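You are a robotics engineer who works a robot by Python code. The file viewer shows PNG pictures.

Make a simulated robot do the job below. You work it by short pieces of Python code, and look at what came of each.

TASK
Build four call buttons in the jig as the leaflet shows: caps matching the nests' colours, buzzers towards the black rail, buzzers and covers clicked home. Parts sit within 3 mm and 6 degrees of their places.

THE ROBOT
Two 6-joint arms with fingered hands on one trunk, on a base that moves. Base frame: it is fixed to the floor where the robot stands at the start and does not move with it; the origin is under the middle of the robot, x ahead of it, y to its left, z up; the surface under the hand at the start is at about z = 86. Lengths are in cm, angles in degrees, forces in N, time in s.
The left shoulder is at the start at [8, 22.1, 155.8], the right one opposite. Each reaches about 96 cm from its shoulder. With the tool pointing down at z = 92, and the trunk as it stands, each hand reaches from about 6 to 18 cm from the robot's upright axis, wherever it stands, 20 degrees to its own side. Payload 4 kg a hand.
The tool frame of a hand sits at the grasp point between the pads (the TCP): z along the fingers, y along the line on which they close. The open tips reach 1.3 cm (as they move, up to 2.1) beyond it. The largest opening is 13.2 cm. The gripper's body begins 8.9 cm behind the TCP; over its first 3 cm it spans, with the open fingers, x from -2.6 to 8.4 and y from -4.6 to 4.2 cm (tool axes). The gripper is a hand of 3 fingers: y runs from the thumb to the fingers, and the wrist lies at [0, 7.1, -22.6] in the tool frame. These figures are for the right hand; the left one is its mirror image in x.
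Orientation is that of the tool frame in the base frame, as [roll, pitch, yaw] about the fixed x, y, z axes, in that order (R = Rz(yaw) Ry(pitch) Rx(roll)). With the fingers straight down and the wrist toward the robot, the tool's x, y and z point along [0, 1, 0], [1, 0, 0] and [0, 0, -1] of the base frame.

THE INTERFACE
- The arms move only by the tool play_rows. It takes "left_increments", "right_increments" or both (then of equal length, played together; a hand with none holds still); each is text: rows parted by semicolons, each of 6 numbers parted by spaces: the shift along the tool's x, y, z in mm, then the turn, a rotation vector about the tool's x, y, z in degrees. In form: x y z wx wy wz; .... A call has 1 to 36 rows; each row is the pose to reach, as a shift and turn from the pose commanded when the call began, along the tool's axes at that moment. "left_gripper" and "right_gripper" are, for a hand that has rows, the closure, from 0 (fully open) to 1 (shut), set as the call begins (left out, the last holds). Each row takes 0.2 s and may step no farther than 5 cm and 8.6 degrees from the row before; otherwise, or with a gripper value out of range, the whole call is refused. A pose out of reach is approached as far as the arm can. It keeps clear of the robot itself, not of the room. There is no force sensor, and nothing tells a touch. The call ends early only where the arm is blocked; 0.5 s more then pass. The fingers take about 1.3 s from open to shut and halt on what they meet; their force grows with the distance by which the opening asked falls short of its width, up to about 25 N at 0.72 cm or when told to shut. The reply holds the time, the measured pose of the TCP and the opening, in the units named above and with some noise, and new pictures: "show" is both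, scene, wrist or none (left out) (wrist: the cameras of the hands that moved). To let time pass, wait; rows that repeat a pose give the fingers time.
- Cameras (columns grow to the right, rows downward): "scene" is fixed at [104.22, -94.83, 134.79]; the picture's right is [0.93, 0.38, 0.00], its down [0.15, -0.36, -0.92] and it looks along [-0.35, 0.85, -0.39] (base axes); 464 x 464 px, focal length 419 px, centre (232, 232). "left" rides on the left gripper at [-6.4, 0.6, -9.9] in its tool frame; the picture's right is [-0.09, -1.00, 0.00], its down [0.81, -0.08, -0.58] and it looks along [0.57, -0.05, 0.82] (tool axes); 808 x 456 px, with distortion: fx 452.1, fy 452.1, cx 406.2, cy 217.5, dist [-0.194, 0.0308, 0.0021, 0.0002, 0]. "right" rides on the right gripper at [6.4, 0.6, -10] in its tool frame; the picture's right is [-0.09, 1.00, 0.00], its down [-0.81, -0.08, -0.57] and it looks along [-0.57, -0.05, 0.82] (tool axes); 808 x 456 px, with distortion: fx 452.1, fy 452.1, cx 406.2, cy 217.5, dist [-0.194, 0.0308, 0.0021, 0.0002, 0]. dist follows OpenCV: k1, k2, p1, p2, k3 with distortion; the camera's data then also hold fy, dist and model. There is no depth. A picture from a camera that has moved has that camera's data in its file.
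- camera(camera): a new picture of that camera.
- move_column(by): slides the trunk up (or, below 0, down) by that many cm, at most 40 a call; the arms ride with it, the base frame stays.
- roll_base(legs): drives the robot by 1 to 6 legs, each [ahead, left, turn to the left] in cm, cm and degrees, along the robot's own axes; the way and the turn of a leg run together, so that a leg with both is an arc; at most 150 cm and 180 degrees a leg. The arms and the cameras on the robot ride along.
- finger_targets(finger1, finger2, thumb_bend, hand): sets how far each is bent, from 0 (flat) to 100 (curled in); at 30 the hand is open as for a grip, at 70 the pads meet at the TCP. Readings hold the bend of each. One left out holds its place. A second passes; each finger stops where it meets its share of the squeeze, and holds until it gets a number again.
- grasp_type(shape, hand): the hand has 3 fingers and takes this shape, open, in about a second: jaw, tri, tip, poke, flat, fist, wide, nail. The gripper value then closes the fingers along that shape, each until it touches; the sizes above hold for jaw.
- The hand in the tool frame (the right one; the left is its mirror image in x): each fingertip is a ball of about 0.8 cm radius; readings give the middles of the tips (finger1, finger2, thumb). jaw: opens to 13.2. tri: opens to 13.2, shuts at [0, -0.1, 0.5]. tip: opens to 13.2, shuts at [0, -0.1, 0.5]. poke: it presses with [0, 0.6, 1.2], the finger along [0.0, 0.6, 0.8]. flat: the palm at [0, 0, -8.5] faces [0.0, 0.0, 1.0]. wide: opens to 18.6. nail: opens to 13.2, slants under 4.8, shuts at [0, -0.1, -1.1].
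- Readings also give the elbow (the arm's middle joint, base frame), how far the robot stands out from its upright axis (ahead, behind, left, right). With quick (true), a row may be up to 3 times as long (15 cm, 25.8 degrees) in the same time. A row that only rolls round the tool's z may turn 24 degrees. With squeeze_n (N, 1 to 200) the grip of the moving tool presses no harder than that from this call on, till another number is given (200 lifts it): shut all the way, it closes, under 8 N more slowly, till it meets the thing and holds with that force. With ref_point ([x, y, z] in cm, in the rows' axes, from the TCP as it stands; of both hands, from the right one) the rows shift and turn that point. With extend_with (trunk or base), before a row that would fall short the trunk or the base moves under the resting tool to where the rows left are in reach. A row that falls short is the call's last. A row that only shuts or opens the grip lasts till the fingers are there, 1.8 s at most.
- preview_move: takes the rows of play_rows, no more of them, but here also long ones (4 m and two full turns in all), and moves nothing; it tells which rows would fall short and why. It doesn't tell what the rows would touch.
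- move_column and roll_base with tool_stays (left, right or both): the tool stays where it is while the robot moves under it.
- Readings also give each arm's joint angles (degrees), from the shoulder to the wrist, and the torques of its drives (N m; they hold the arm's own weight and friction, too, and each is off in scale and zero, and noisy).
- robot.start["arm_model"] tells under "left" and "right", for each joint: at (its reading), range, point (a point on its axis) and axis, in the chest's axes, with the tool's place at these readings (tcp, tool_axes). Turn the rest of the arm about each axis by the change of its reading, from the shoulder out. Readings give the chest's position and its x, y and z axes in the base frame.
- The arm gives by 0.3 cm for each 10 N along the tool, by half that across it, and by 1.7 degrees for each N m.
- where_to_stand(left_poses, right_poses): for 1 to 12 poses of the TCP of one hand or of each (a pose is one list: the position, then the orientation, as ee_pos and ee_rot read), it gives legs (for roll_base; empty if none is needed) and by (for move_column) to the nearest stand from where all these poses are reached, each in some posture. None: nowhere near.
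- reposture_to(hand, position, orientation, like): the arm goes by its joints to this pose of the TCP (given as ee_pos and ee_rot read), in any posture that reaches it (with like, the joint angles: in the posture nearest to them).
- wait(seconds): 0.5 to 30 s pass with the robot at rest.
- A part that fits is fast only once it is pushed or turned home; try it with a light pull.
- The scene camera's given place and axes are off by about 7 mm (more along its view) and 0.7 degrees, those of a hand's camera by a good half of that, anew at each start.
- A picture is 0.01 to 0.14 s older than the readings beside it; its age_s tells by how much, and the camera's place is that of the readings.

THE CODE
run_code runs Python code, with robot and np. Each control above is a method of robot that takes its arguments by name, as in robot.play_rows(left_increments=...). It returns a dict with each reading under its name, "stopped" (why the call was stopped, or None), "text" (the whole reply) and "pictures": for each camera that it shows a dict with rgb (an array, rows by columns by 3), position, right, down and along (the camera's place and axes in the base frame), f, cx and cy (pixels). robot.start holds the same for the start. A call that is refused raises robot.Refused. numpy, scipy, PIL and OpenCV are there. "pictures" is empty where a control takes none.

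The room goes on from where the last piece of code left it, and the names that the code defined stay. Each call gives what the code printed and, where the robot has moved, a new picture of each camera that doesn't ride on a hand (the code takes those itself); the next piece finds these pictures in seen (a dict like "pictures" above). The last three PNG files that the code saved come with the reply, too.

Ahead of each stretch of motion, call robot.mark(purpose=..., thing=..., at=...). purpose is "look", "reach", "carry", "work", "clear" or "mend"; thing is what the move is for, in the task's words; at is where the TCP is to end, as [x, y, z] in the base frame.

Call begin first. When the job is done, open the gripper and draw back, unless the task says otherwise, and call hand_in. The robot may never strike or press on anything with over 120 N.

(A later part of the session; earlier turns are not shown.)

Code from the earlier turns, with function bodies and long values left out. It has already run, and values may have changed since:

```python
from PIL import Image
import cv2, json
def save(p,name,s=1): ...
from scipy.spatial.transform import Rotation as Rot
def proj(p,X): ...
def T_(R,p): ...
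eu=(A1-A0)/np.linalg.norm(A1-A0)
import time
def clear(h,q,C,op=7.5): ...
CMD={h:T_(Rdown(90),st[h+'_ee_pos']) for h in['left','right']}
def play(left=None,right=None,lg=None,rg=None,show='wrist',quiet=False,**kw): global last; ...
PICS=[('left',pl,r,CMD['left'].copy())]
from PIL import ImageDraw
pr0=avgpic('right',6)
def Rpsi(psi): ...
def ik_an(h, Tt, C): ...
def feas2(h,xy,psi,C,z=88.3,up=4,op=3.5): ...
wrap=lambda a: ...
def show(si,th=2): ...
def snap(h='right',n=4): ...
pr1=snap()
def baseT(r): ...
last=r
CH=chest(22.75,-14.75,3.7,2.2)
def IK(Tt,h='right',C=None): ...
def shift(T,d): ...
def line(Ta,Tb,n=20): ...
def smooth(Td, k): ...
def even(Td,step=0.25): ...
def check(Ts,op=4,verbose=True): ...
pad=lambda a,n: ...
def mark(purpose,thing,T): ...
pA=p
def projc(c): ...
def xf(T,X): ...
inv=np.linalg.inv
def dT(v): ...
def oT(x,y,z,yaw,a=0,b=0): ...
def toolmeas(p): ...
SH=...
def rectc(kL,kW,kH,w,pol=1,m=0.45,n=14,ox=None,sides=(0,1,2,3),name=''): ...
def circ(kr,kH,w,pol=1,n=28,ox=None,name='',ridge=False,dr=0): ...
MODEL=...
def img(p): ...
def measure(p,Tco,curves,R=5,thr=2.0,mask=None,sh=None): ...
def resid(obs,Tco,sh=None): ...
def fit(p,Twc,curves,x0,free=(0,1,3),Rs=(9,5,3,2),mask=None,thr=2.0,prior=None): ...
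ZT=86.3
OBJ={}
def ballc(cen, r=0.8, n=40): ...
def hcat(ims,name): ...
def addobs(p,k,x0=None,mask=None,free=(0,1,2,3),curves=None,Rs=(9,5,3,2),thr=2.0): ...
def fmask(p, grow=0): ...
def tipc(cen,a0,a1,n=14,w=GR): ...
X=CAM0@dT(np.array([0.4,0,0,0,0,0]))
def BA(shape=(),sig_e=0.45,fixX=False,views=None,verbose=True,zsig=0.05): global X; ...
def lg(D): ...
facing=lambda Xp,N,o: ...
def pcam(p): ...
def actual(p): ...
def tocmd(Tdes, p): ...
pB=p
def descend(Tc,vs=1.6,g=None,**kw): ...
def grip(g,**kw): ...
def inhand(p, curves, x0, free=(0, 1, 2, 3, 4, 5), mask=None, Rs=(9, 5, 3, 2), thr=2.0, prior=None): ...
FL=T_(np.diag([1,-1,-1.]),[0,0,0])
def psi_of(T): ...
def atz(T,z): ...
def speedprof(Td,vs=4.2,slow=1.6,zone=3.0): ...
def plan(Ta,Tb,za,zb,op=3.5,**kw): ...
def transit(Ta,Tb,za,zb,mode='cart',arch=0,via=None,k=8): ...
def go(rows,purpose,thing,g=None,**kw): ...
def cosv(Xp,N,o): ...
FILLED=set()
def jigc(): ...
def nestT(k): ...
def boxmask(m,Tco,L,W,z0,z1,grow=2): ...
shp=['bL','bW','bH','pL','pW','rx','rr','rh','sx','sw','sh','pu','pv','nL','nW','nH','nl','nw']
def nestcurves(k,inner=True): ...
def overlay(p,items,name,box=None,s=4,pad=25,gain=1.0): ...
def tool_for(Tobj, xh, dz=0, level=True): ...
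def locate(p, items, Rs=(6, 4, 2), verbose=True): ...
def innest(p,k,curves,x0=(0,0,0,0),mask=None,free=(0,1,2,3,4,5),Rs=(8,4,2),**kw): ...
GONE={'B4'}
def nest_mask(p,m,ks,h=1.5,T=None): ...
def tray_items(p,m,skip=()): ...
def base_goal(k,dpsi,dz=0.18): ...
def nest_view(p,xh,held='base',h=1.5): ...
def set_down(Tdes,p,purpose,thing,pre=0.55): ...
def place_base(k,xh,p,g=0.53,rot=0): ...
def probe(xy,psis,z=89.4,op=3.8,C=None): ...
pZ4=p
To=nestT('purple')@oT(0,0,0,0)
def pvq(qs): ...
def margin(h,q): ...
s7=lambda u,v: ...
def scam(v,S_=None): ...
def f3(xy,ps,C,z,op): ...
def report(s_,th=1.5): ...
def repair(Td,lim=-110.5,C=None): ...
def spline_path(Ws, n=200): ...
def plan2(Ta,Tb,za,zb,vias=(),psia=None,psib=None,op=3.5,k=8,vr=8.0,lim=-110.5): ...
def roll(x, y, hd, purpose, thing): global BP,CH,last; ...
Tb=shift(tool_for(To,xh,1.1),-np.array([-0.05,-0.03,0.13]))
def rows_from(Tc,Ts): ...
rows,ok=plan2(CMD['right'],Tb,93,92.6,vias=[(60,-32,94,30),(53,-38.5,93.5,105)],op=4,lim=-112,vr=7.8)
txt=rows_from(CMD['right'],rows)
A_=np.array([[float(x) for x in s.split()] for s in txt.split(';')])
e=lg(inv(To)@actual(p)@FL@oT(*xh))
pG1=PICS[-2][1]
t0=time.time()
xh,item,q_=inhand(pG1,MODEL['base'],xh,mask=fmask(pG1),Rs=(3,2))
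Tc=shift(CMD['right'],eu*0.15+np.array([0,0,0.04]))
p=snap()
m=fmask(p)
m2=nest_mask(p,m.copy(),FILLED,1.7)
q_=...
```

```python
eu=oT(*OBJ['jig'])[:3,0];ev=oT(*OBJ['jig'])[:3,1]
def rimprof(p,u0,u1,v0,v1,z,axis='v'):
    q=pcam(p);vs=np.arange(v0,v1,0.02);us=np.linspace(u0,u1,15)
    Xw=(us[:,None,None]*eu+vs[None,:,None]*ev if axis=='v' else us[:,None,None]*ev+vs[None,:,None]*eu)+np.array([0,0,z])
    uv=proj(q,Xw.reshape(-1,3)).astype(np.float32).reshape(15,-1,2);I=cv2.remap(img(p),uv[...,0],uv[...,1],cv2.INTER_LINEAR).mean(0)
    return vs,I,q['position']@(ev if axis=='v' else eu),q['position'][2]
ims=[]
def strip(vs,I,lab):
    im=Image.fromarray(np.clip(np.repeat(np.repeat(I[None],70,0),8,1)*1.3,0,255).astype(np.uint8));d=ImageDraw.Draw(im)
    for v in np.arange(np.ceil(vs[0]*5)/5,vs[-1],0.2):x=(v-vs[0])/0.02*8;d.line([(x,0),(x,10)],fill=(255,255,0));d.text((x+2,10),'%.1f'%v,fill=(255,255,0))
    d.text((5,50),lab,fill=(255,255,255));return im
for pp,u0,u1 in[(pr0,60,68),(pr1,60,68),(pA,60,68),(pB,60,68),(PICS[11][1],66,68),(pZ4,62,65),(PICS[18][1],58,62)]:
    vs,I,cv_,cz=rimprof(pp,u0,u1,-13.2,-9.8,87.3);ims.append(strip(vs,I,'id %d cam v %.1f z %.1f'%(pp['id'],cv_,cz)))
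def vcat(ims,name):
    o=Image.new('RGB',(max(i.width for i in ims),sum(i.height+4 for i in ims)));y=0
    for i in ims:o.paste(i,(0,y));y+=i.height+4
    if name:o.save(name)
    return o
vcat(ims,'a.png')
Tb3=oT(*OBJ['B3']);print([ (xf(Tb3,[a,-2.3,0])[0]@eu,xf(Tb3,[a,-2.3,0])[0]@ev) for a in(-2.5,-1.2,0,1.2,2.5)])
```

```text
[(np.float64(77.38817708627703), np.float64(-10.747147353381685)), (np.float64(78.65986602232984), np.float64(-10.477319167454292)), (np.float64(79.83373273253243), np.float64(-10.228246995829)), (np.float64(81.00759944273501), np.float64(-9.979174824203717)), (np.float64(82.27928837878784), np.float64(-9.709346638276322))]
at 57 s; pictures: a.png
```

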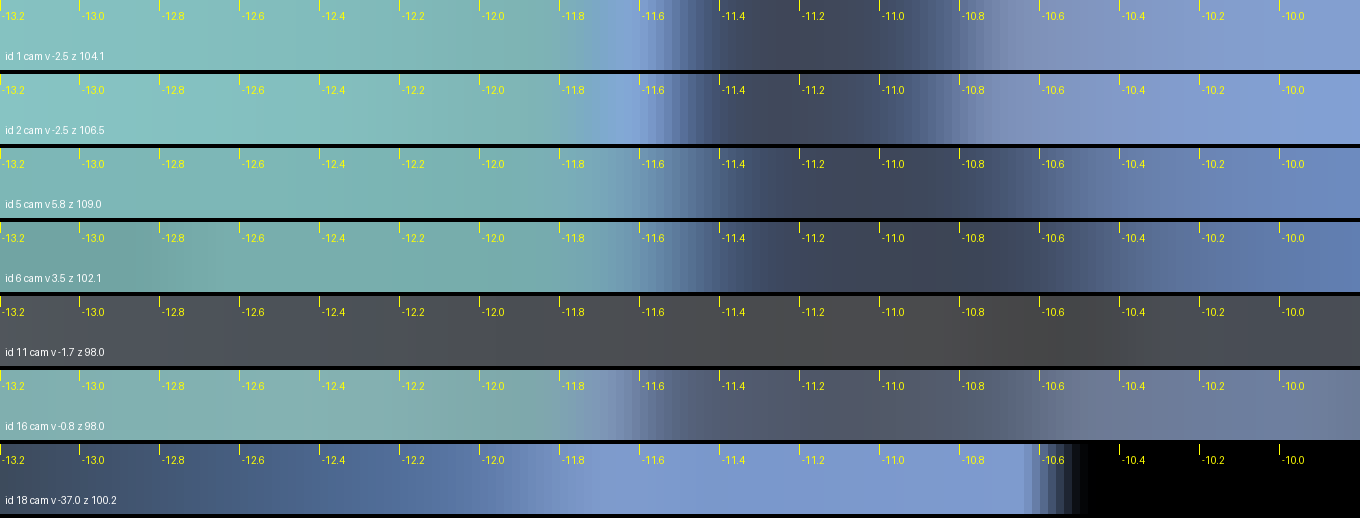

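```python
G=T_(Rpsi(OBJ['B3'][3]+90),[OBJ['B3'][0]+0.6,OBJ['B3'][1]+0.2,ZT+SH['bH']+0.32])
Tb=shift(G,[0,0,1.5-0.2])
rows,ok=plan2(CMD['right'],Tb,92.3,92,op=4.3,vias=[(58,-34,93,130)]);assert ok
r=go(rows,'reach','last base shell',g=0.585)
p=snap();save(p,'right.png',2)
m=fmask(p);its=locate(p,tray_items(p,m))
print('goal err',lg(inv(actual(p))@G),r['right_fingertips'])
```

```text
rows 14 joint margin 15.8 stand clear 4.2 max dq [10.  8.  0. 10.  9. 12. 19.] tilt 0 
 low z [88.6 90.8 91.3 91.5 91.6 91.7 91.7 91.6 91.5 91.3 91.1 90.7 89.1 88.3] 
 q end [-24.  23.   0.  52. -35. -95. -59.]
t 59.9 stopped None base [23.61, -18.72, 3.4] chest [23.53, -18.8, 158.06]
right [76.5, -23.84, 89.83] [-179.8, 0.0, 179.9] w 5.5 q [-24.7, 22.1, 0.0, 53.1, -34.7, -95.9, -58.7] err [-0.03  0.38  0.22] [ 0.2  -0.   -0.01]
located [ 76.46 -23.84  89.83] psi 89.86 tilt [-0.1  -0.22] vs meas [ 0.03  0.07  0.02  0.02  0.09 -0.01] vs cmd [-0.07  0.38  0.22] 179 med 0.18
goal err [-0.07 -0.38  1.52 -0.22 -0.1  -0.03] [[1.2, 3.41, 0.47], [-1.17, 3.52, 0.55], [0.01, -3.63, 0.4]]
at 60 s; pictures: scene, right.png
```

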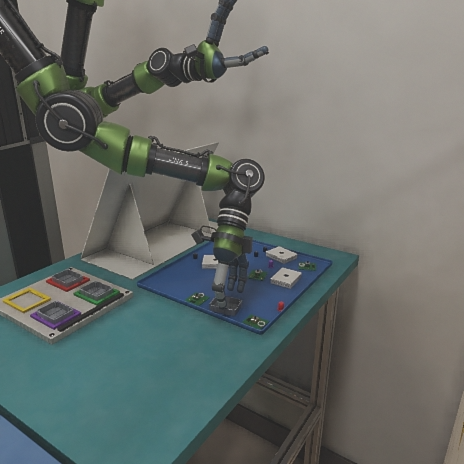

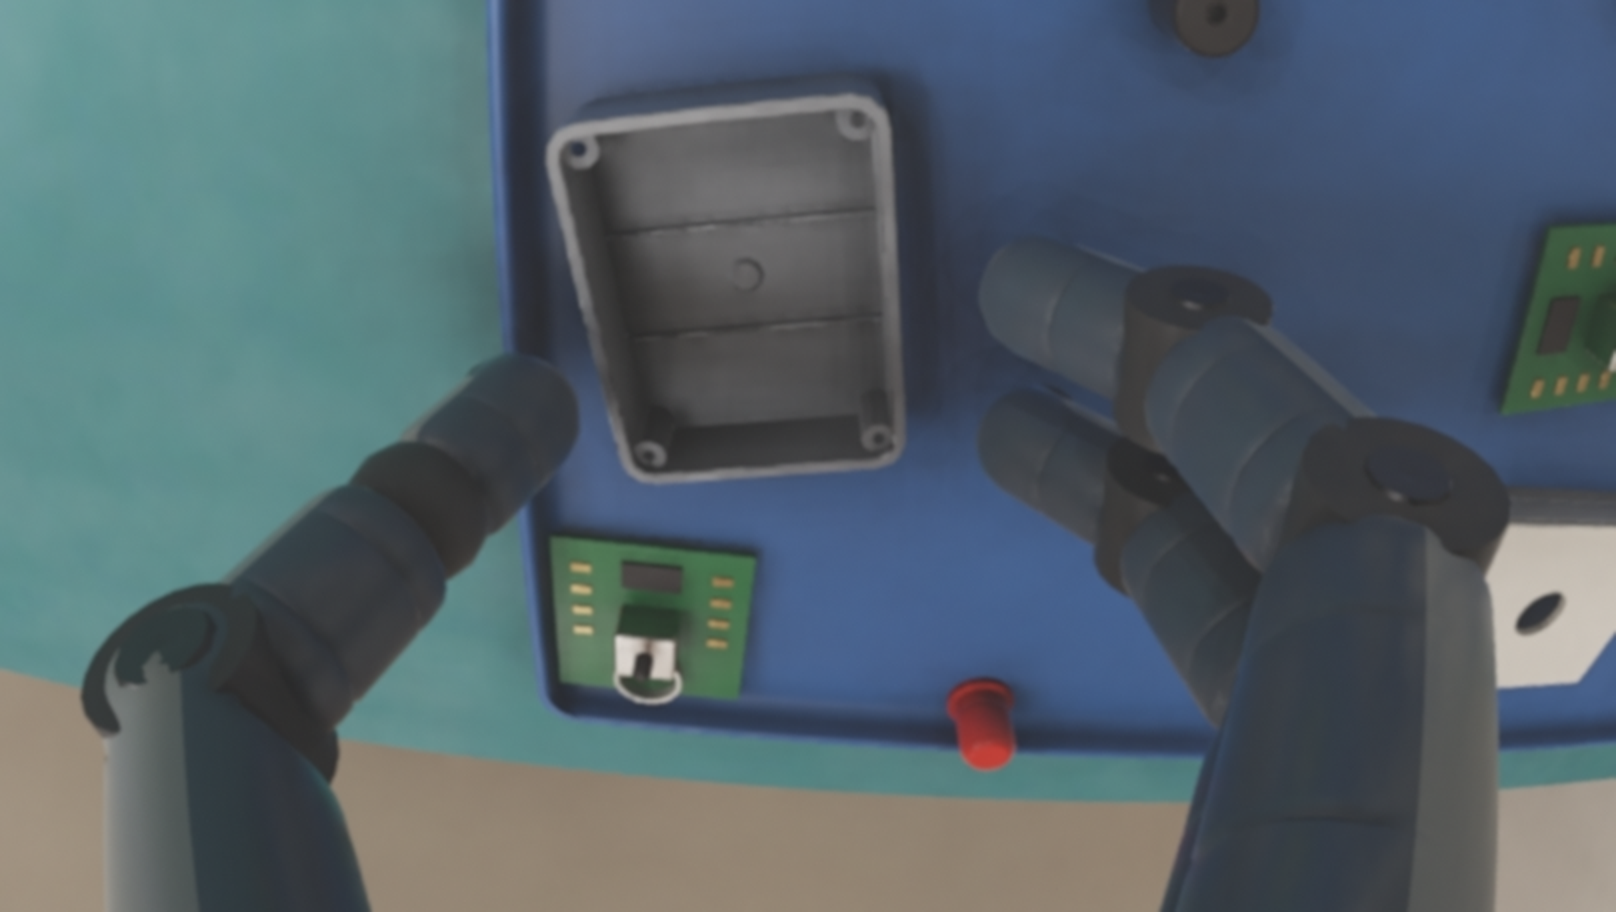

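```python
for k in ['B3','P2']:addobs(p,k,mask=m,Rs=(3,2),free=(0,1,3))
pB3=p
set_down(G,p,'reach','last base shell',pre=0.7)
p=snap();m=fmask(p);xh,item,q_=inhand(p,MODEL['base'],(0.6,0.2,-1.67,0),mask=m,free=(0,1,2,3));print(xh,q_)
assert abs(xh[1])<0.5
Tc=shift(CMD['right'],[0,-xh[1]*0.7,min(0,xh[2]+1.50)])
r=play(right=[Tc],rg=1,show=None,squeeze_n=10)
print(r['right_fingertips']);GONE.add('B3')
p=snap();m=fmask(p);xh,item,q_=inhand(p,MODEL['base'],(0.6,0.04,-1.5,0),mask=m);print(xh,q_);overlay(p,[item],'a.png',s=3)
To=nestT('yellow')@oT(0,0,0,180);print(psi_of(tool_for(To,xh,1.1)))
Tb=shift(tool_for(To,xh,1.1),-np.array([-0.05,0.1,0.22]))
rows,ok=plan2(CMD['right'],Tb,92.6,92.4,op=3.2,vias=[(55,-36,92.8,84)])
print(robot.preview_move(right_increments=rows_from(CMD['right'],rows))['text'])
```

```text
t 61.2 stopped None base [23.61, -18.72, 3.4] chest [23.41, -18.81, 158.13]
right [76.61, -24.41, 88.45] [-179.3, 0.1, 179.7] w 5.53 q [-24.2, 23.4, 0.0, 48.6, -35.1, -93.1, -57.2] err [0.01 0.19 0.36] [ 0.92 -0.    0.22]
[ 0.67  0.03 -1.97  0.12  0.    0.  ] (55, 0.18, 0.98)
t 62.0 stopped None base [23.61, -18.73, 3.4] chest [23.14, -18.75, 158.1]
right [76.75, -24.65, 88.44] [-178.6, 0.2, 179.7] w 4.46 q [-24.3, 23.9, 0.0, 47.5, -35.7, -93.1, -56.6] err [ 0.15 -0.03  0.81] [ 1.62 -0.1   0.22]
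[[1.21, 2.65, 0.42], [-1.19, 2.68, 0.47], [-0.04, -3.44, 0.38]]
numpy/_core/fromnumeric.py:3860: RuntimeWarning: Mean of empty slice.
  return _methods._mean(a, axis=axis, dtype=dtype,
numpy/_core/_methods.py:144: RuntimeWarning: invalid value encountered in scalar divide
  ret = ret.dtype.type(ret / rcount)
code19:73: RuntimeWarning: Mean of empty slice.
  return x,obs,(len(e),round(float(np.median(np.abs(e))),2),round(float((np.abs(e)<1).mean()),2))
[ 0.6   0.04 -1.5   0.    0.   -0.  ] (0, nan, nan)
77.9124628327129
rows 15 joint margin 4.7 stand clear 3.9 max dq [ 8.  7.  0. 11.  6.  5. 10.] tilt 0 
 low z [87.2 89.6 91.4 91.4 91.5 91.5 91.5 91.5 91.5 91.4 91.4 91.2 91.  89.5 88.6] 
 q end [ -50.  -40.    0.  111.  -16. -108.  -25.]
every row is in reach
right fingertips at the last pose, as now bent (base frame): [[36.3, -36.5, 89.6], [38.7, -37.0, 89.6], [36.2, -42.7, 89.7]]
at 62 s; pictures: scene, a.png
```

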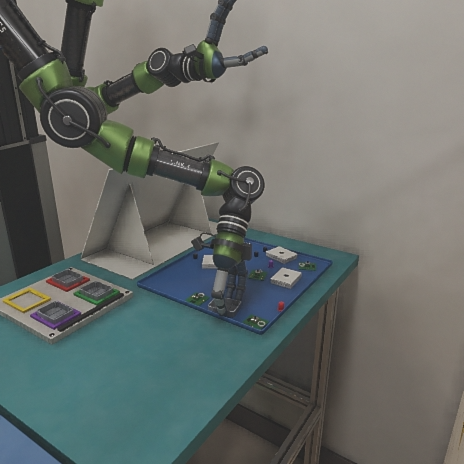

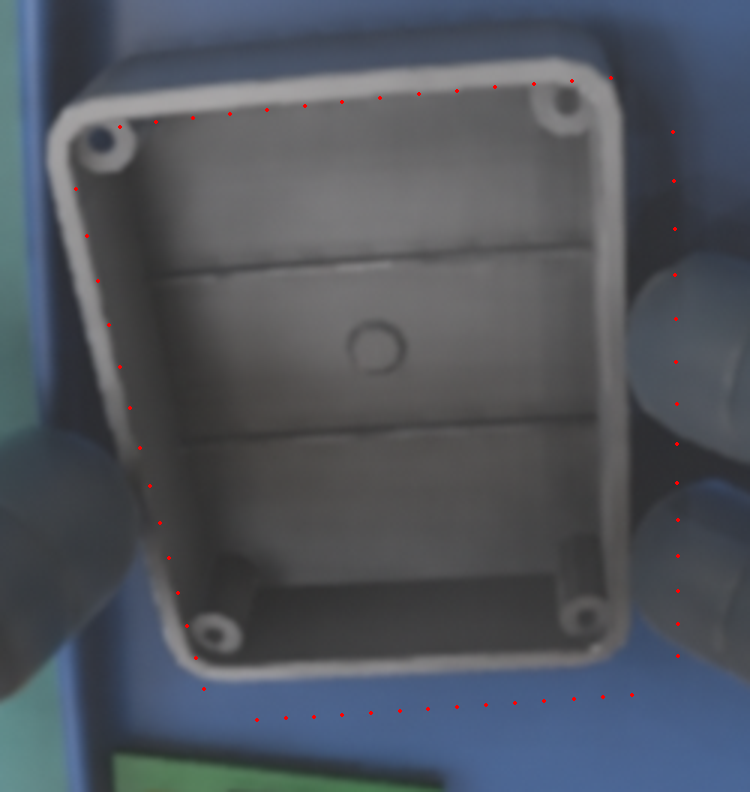

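```python
save(p,'right.png',2)
its=locate(p,tray_items(p,m))
x,obs,q_=fit(p,actual(p)@X,MODEL['base'],OBJ['B3'][:4],free=(0,1,2,3),mask=m,Rs=(14,8,4,2));print('B3 now',x,q_,OBJ['B3'])
for t in last['right_fingertips']:
    w=xf(actual(p),t)[0];print(w,'v %.2f'%(w@ev),'in shell frame',xf(inv(oT(*x)),w)[0])
ims=[]
for pp,u0,u1 in[(pB3,74,76),(p,75,76.5),(pB3,84,85),(pA,74,76)]:
    vs,I,cv_,cz=rimprof(pp,u0,u1,-13.2,-9.8,87.3);ims.append(strip(vs,I,'id %d cam v %.1f z %.1f'%(pp['id'],cv_,cz)))
vcat(ims,'a.png')
print(last['right_joint torques'],pB3['r']['right_joint torques'])
```

```text
located [ 76.6  -24.61  88.54] psi 89.73 tilt [ 0.22 -1.34] vs meas [ 0.14  0.06 -0.05 -0.   -0.05 -0.01] vs cmd [0.01 0.01 0.92] 104 med 0.17
B3 now [ 75.91 -24.09  86.62  -0.89   0.     0.  ] (27, 0.15, 0.93) [ 75.93 -24.42  86.66  -0.11   0.     0.  ]
[ 75.41 -21.96  88.06] v -5.68 in shell frame [-0.54  2.12  1.43]
[ 77.81 -21.94  88.02] v -5.16 in shell frame [1.86 2.18 1.39]
[ 76.63 -28.05  88.24] v -11.39 in shell frame [ 0.78 -3.95  1.62]
[-0.87, 12.16, -0.04, 1.14, 1.89, 1.76, -0.02] [1.25, 19.84, 0.38, 4.93, -0.83, 0.04, -0.11]
at 62 s; pictures: right.png, a.png
```

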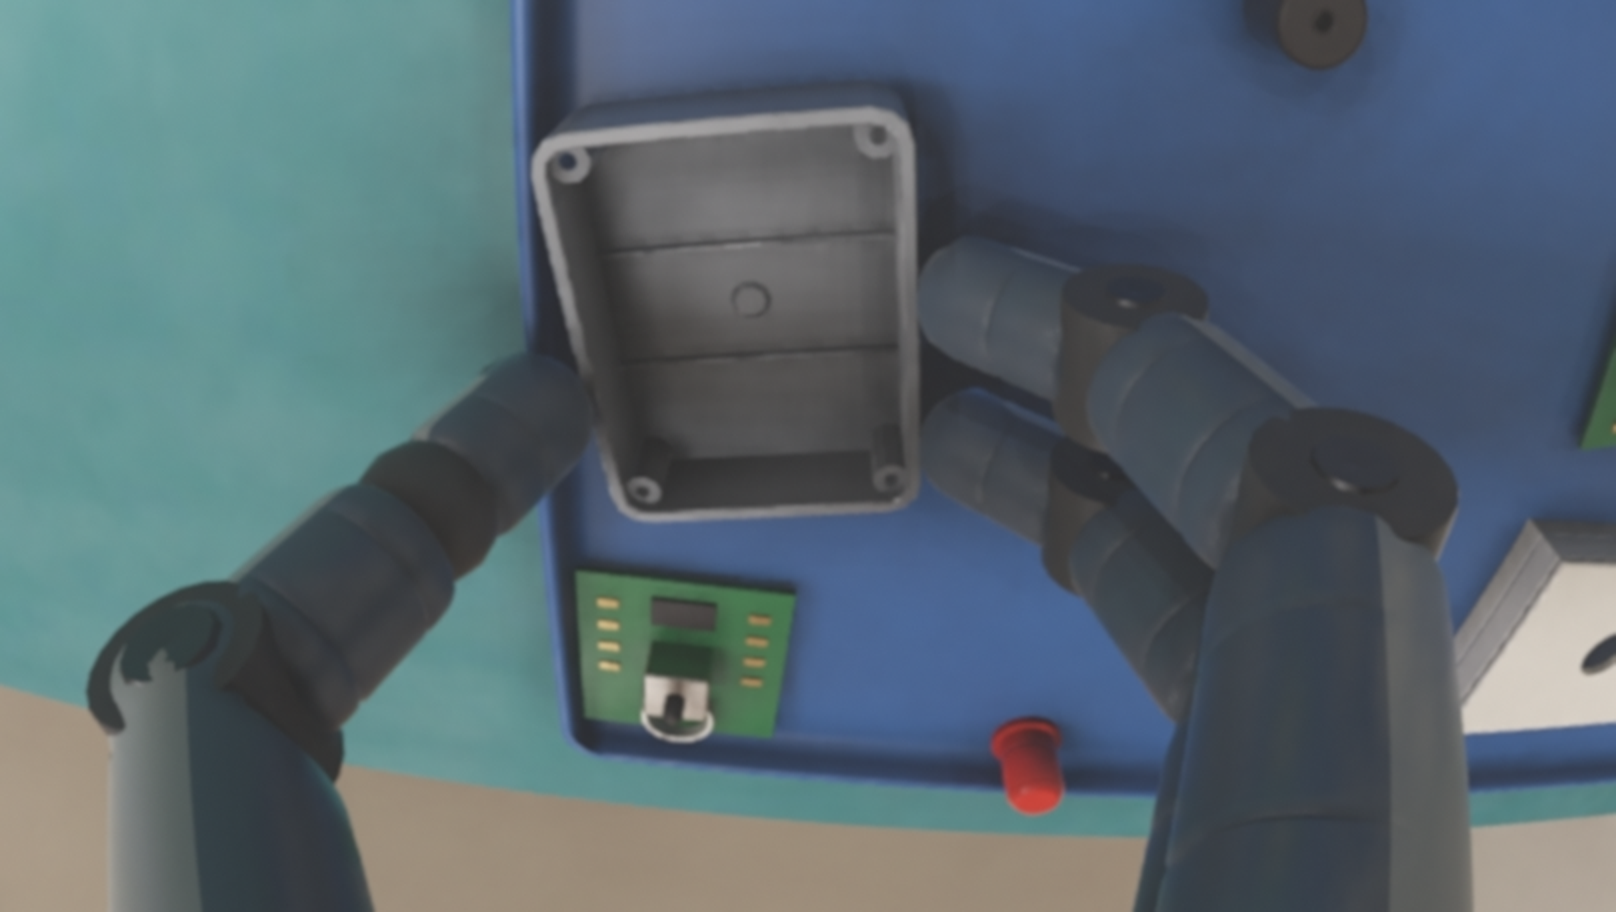

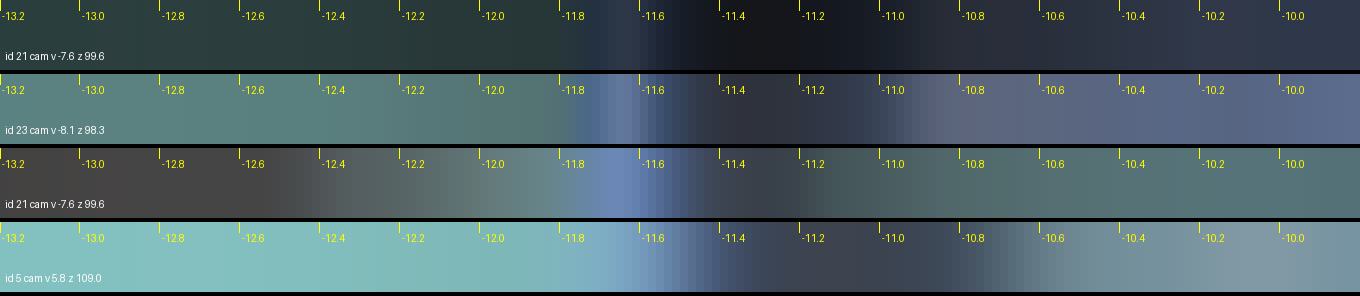

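```python
T0_=CMD['right'].copy()
rows=[shift(T0_,[0,0.1,0.5]),shift(T0_,[0,0.4,0.75]),shift(T0_,[-0.2,1.0,0.7]),shift(T0_,[-0.2,1.5,0.65])]
mark('mend','last base shell',rows[-1]);r=play(right=rows,show=None);print(r['right_fingertips'],r['right_joint torques'])
p=snap();save(p,'right.png',2);m=fmask(p)
xh,item,q_=inhand(p,MODEL['base'],(0.7,0.0,-1.85,0),mask=m,free=(0,1,2,3),Rs=(12,8,4,2));print(xh,q_);overlay(p,[item],'a.png',s=3)
```

```text
t 63.2 stopped None base [23.62, -18.72, 3.4] chest [23.52, -18.91, 157.99]
right [76.45, -23.12, 88.5] [-179.6, 0.0, -180.0] w 4.19 q [-25.6, 24.0, 0.0, 47.7, -34.5, -93.5, -56.1] err [0.05 0.   0.22] [ 0.62  0.1  -0.08]
[[1.26, 2.38, 0.57], [-1.19, 2.39, 0.52], [-0.04, -3.44, 0.38]] [-0.7, 18.3, 0.64, 3.56, 0.05, 0.21, -0.04]
[ 0.69  0.01 -1.89 -1.61  0.    0.  ] (27, 0.28, 0.96)
at 63 s; pictures: scene, right.png, a.png
```

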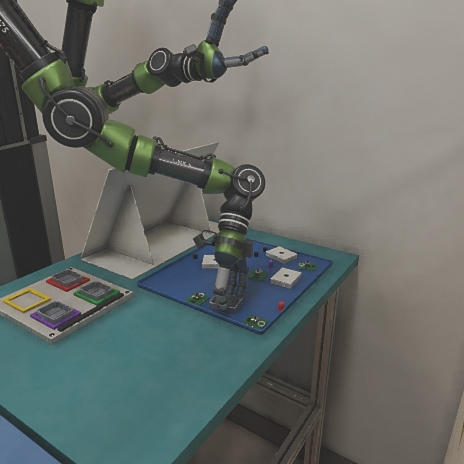

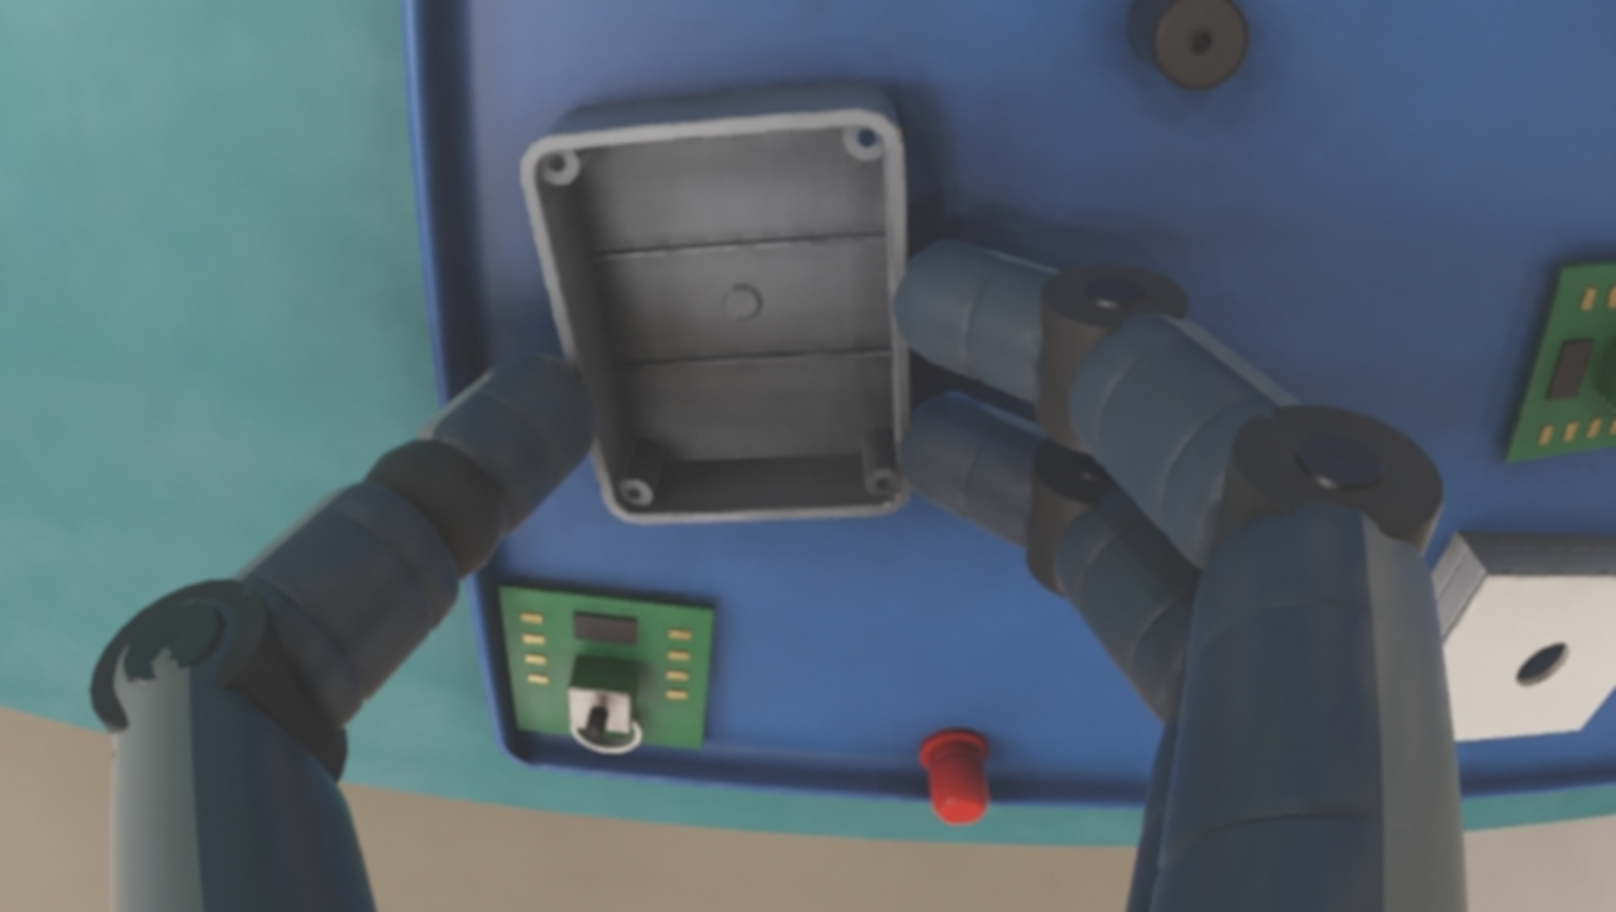

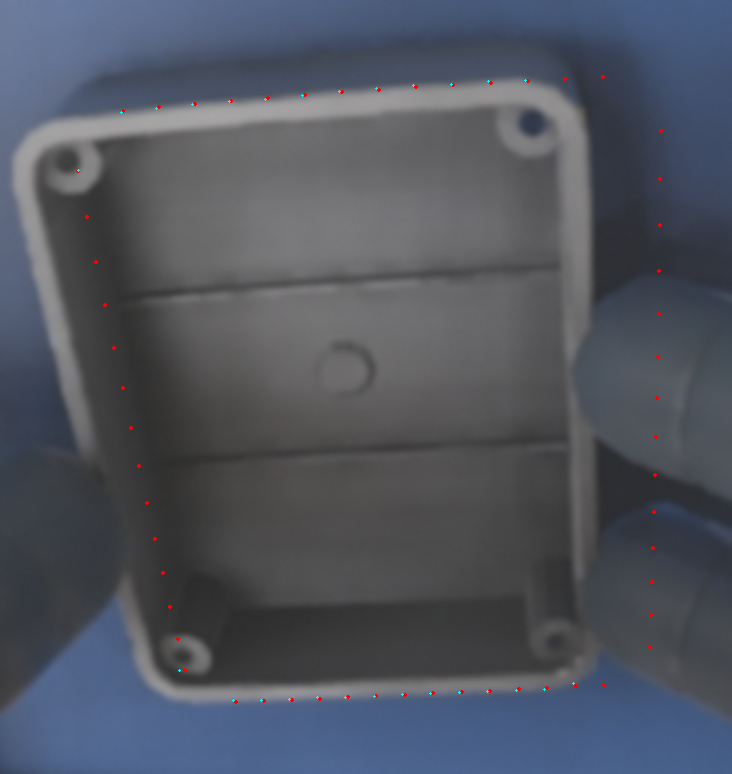

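```python
T0_=CMD['right'].copy()
rows=[T0_,shift(T0_,[-0.15,-0.22,0]),shift(T0_,[-0.3,-0.22,-0.4])]
mark('mend','last base shell',rows[-1]);r=play(right=rows,rg=0.595,show=None);print(r['right_fingertips'],r['right_joint torques'])
p=snap();m=fmask(p)
xh,item,q_=inhand(p,MODEL['base'],(0.4,0.3,-1.5,0),mask=m,free=(0,1,2,3),Rs=(14,8,4,2));print(xh,q_)
if q_[0]>40 and xh[2]>-1.62:
    r=grip(1,squeeze_n=10)
    p=snap();m=fmask(p);xh,item,q_=inhand(p,MODEL['base'],(xh[0],0.04,xh[2],0),mask=m);print(xh,q_)
overlay(p,[item],'a.png',s=3)
```

```text
t 64.9 stopped None base [23.61, -18.72, 3.4] chest [23.57, -18.92, 157.99]
right [75.99, -23.3, 87.92] [179.9, -0.4, 179.9] w 5.42 q [-25.5, 23.6, 0.0, 47.5, -34.0, -92.8, -55.9] err [-0.11  0.04  0.04] [0.12 0.5  0.02]
[[1.21, 3.43, 0.54], [-1.15, 3.42, 0.45], [0.02, -3.56, 0.4]] [0.82, 20.34, 0.87, 3.93, -0.63, 0.02, -0.1]
[ 0.35  0.34 -1.36 -0.55  0.    0.  ] (54, 0.2, 0.98)
t 66.1 stopped None base [23.61, -18.72, 3.4] chest [23.39, -18.74, 158.02]
right [76.0, -23.29, 87.92] [179.9, -0.4, 180.0] w 4.22 q [-25.5, 23.6, 0.0, 47.5, -34.0, -92.8, -55.9] err [-0.1   0.05  0.04] [ 0.12  0.5  -0.08]
[[1.21, 2.84, 0.52], [-1.23, 2.87, 0.44], [0.08, -2.95, 0.33]] [58.0, 58.0, 57.0]
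[ 0.36  0.12 -1.33 -0.23  0.79  0.13] (44, 0.14, 0.98)
at 66 s; pictures: scene, a.png
```

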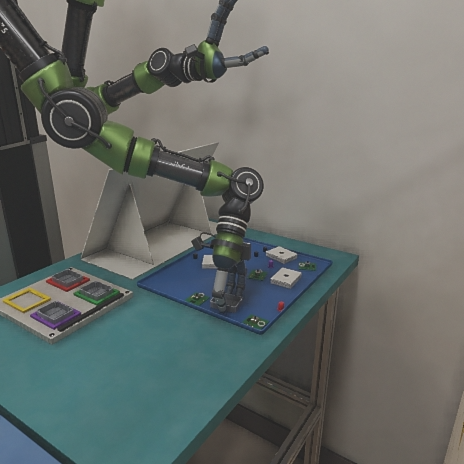

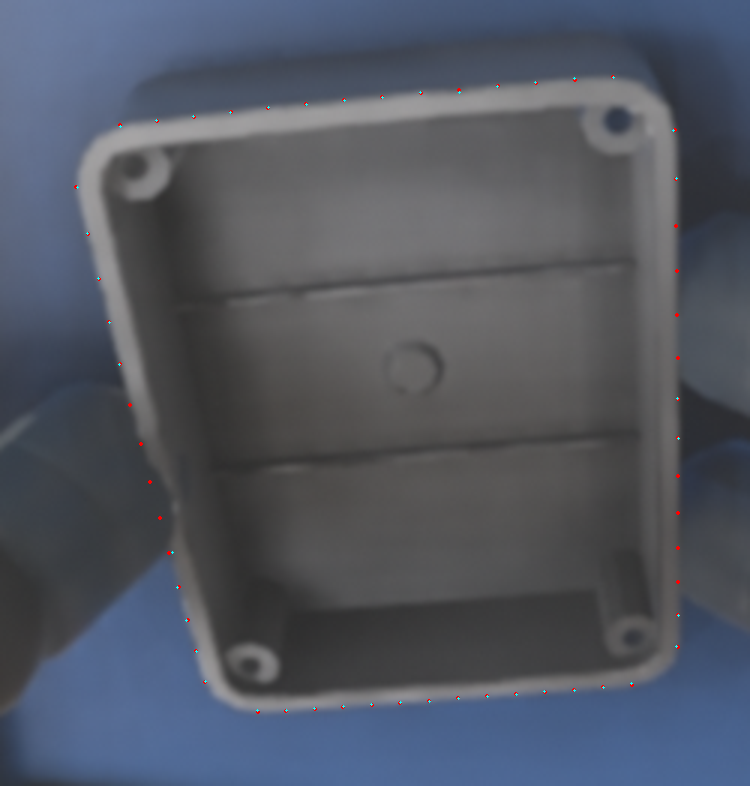

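```python
Tb=shift(tool_for(To,xh,1.2),-np.array([-0.05,0.1,0.22]))
rows,ok=plan2(CMD['right'],Tb,92.4,92.2,op=3.2,vias=[(55,-36,92.6,84)]);assert ok
r=go(rows,'carry','last base shell to the yellow nest')
p=snap();save(p,'a.png',2)
def nest_view(p,xh,held='base',h=1.5):
    m=fmask(p)
    if held=='base':boxmask(m,inv(FL@X)@oT(*xh),SH['bL'],SH['bW'],0,SH['bH'])
    nest_mask(p,m,FILLED,h)
    its=locate(p,[(oT(*OBJ['jig']),jigc(),m)]);return xh,its,m
xh2,its,m=nest_view(p,xh);e=lg(inv(To)@actual(p)@FL@oT(*xh));print('base in nest',e)
print(inhand(p,MODEL['base'],xh,mask=fmask(p),free=(0,1,3),Rs=(4,2))[::2])
addobs(p,'jig',mask=m,curves=jigc(),Rs=(3,2),free=(0,1,3));
```

```text
rows 15 joint margin 4.8 stand clear 3.9 max dq [ 9.  7.  0. 11.  6.  5. 10.] tilt 0 
 low z [87.5 89.9 91.2 91.2 91.3 91.3 91.3 91.3 91.3 91.2 91.2 91.  90.9 89.4 88.6] 
 q end [ -51.  -40.    0.  111.  -15. -108.  -23.]
t 70.4 stopped None base [23.61, -18.72, 3.4] chest [23.21, -19.01, 158.11]
right [36.71, -39.21, 89.97] [180.0, -0.4, 168.1] w 4.26 q [-51.8, -40.2, 0.0, 111.7, -15.1, -108.7, -23.0] err [-0.03  0.03  0.11] [-0.    0.4   0.04]
located [ 36.8  -39.14  90.01] psi 78.29 tilt [-0.23  0.07] vs meas [-0.03  0.05 -0.04  0.04 -0.09 -0.11] vs cmd [0.06 0.1  0.15] 97 med 0.12
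base in nest [-0.1  -0.02  1.13  0.77 -0.1   0.15]
(array([ 0.34,  0.14, -1.33, -0.37,  0.79,  0.13]), (20, 0.18, 0.95))
at 70 s; pictures: scene, a.png
```

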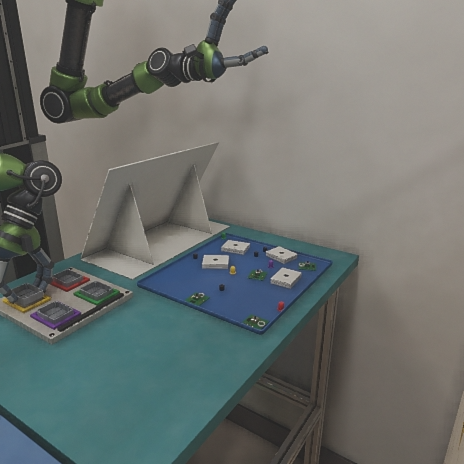

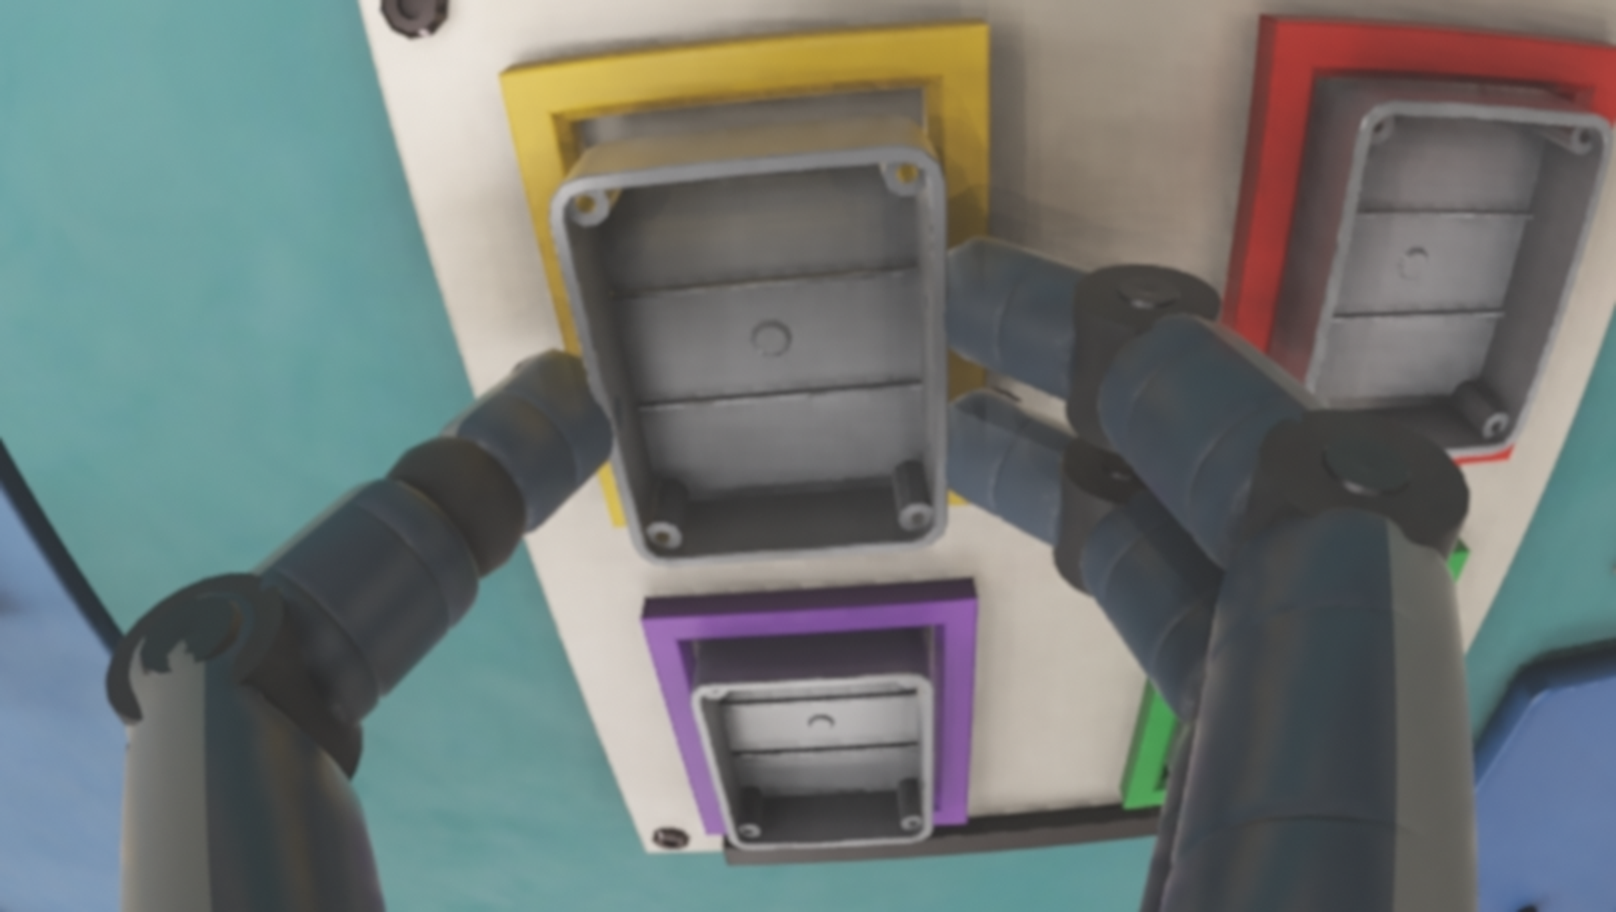

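```python
def place_base(k,xh,p,g=0.53,rot=0,dz=0.22):
    To=nestT(k)@oT(0,0,0,rot)
    set_down(tool_for(To,xh,dz),p,'carry','base shell into the %s nest'%k)
    p=snap();xh2,its,m=nest_view(p,xh);e=lg(inv(To)@actual(p)@FL@oT(*xh));print('base in nest',e)
    if np.abs(e[:2]).max()>0.17 or e[2]>dz+0.28: save(p,'right.png',2);print('not released');return p
    mark('clear','base shell in the %s nest'%k,CMD['right']);grip(g);FILLED.add(k)
    p=snap();save(p,'right.png',2);m=fmask(p);m2=nest_mask(p,m.copy(),FILLED,1.7)
    locate(p,[(oT(*OBJ['jig']),jigc(),m2)])
    for kk in FILLED:
        x,item,q_=innest(p,kk,MODEL['base'],mask=m,free=(0,1,2,3),Rs=(5,3,2));print('seated',kk,x,q_)
    return p
p=place_base('yellow',xh,p,rot=180,dz=0.35)
```

```text
t 71.3 stopped None base [23.61, -18.72, 3.4] chest [23.21, -19.0, 158.12]
right [36.69, -39.04, 89.4] [179.9, -0.4, 168.2] w 4.26 q [-52.6, -39.8, 0.0, 110.5, -14.5, -108.0, -22.0] err [0.06 0.21 0.31] [-0.12  0.64 -0.21]
located [ 36.7  -39.02  89.43] psi 78.31 tilt [-0.19  0.08] vs meas [-0.05  0.02 -0.04  0.04 -0.1  -0.1 ] vs cmd [0.07 0.22 0.35] 97 med 0.10
base in nest [ 0.02 -0.12  0.55  0.75 -0.06  0.17]
t 72.7 stopped None base [23.62, -18.72, 3.4] chest [23.22, -19.01, 158.11]
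right [36.79, -39.1, 89.2] [-179.6, 0.0, 168.3] w 6.24 q [-53.3, -39.6, 0.0, 110.0, -14.4, -108.1, -21.1] err [0.16 0.15 0.11] [ 0.38  0.24 -0.31]
[[1.19, 3.98, 0.44], [-1.19, 4.08, 0.48], [0.02, -4.01, 0.33]] [51.0, 51.0, 51.0]
located [ 36.72 -39.06  89.21] psi 78.31 tilt [ 0.03 -0.33] vs meas [ 0.04  0.09 -0.03  0.01 -0.06 -0.01] vs cmd [0.09 0.19 0.12] 111 med 0.09
seated red [ 2.12  4.72 -6.9  -0.34  0.    0.  ] (28, 0.19, 0.86)
seated purple [ 0.14 -0.05  0.07 -0.03  0.    0.  ] (56, 0.24, 1.0)
seated yellow [-0.01 -0.1   0.07  0.17  0.    0.  ] (33, 0.25, 0.88)
seated green [-0.    0.06  0.04  0.    0.    0.  ] (1, 0.0, 1.0)
at 73 s; pictures: scene, right.png
```

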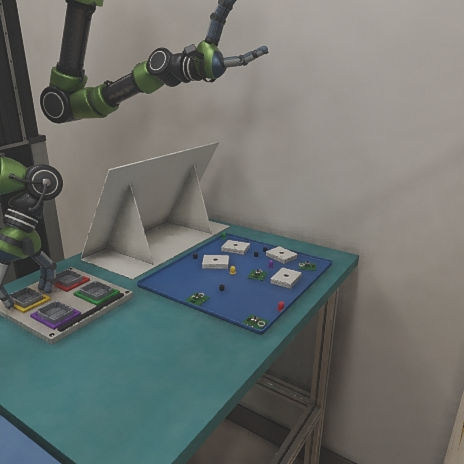

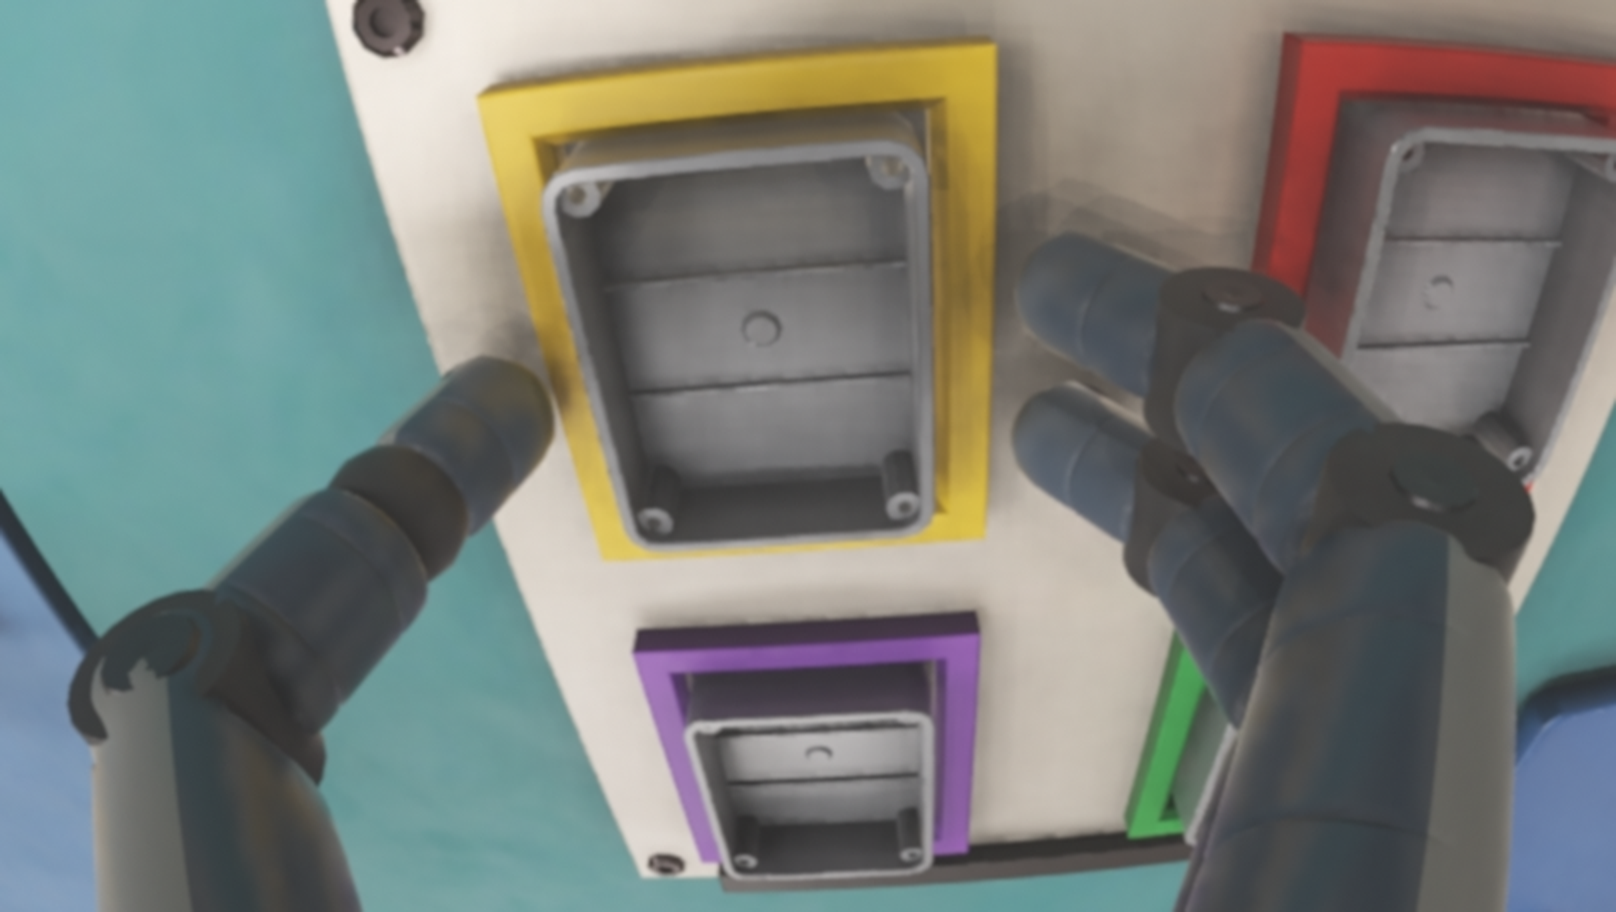

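```python
pY=p
G=T_(Rpsi(OBJ['P1'][3]+90),[*OBJ['P1'][:2],94.0])
Tb=shift(G,[0,-0.2,-0.2])
rows,ok=plan2(CMD['right'],Tb,92,94,op=4.3,vias=[(52,-34,93.5,110)]);assert ok
print(clear('right',IK(Tb),CH,7.5))
r=go(rows,'reach','first board')
r=robot.grasp_type(shape='tip',hand='right');last=r;print(r['right_fingertips'],r['right_bend'],r['right_width'])
p=snap();save(p,'right.png',2)
```

```text
rows 15 joint margin 4.6 stand clear 1.3 max dq [ 6.  4.  0.  4.  7.  5. 12.] tilt 0 
 low z [88.6 90.6 91.1 91.6 91.9 92.1 92.3 92.4 92.5 92.5 92.6 92.7 92.7 92.7 92.5] 
 q end [ -28.   -6.    0.   95.  -29.  -61. -130.]
7.763371248776832
t 76.3 stopped None base [23.61, -18.72, 3.4] chest [23.4, -18.77, 158.1]
right [68.94, -23.91, 93.7] [179.9, -0.3, -101.1] w 6.24 q [-27.8, -5.4, 0.0, 94.9, -29.8, -61.5, -129.7] err [ 0.09  0.15 -0.1 ] [-0.1   0.3  -0.03]
[[1.26, 7.17, 0.6], [-1.18, 7.14, 0.56], [0.1, -7.28, 0.36]] [32.0, 32.0, 31.0] 12.9
at 77 s; pictures: scene, right.png
```

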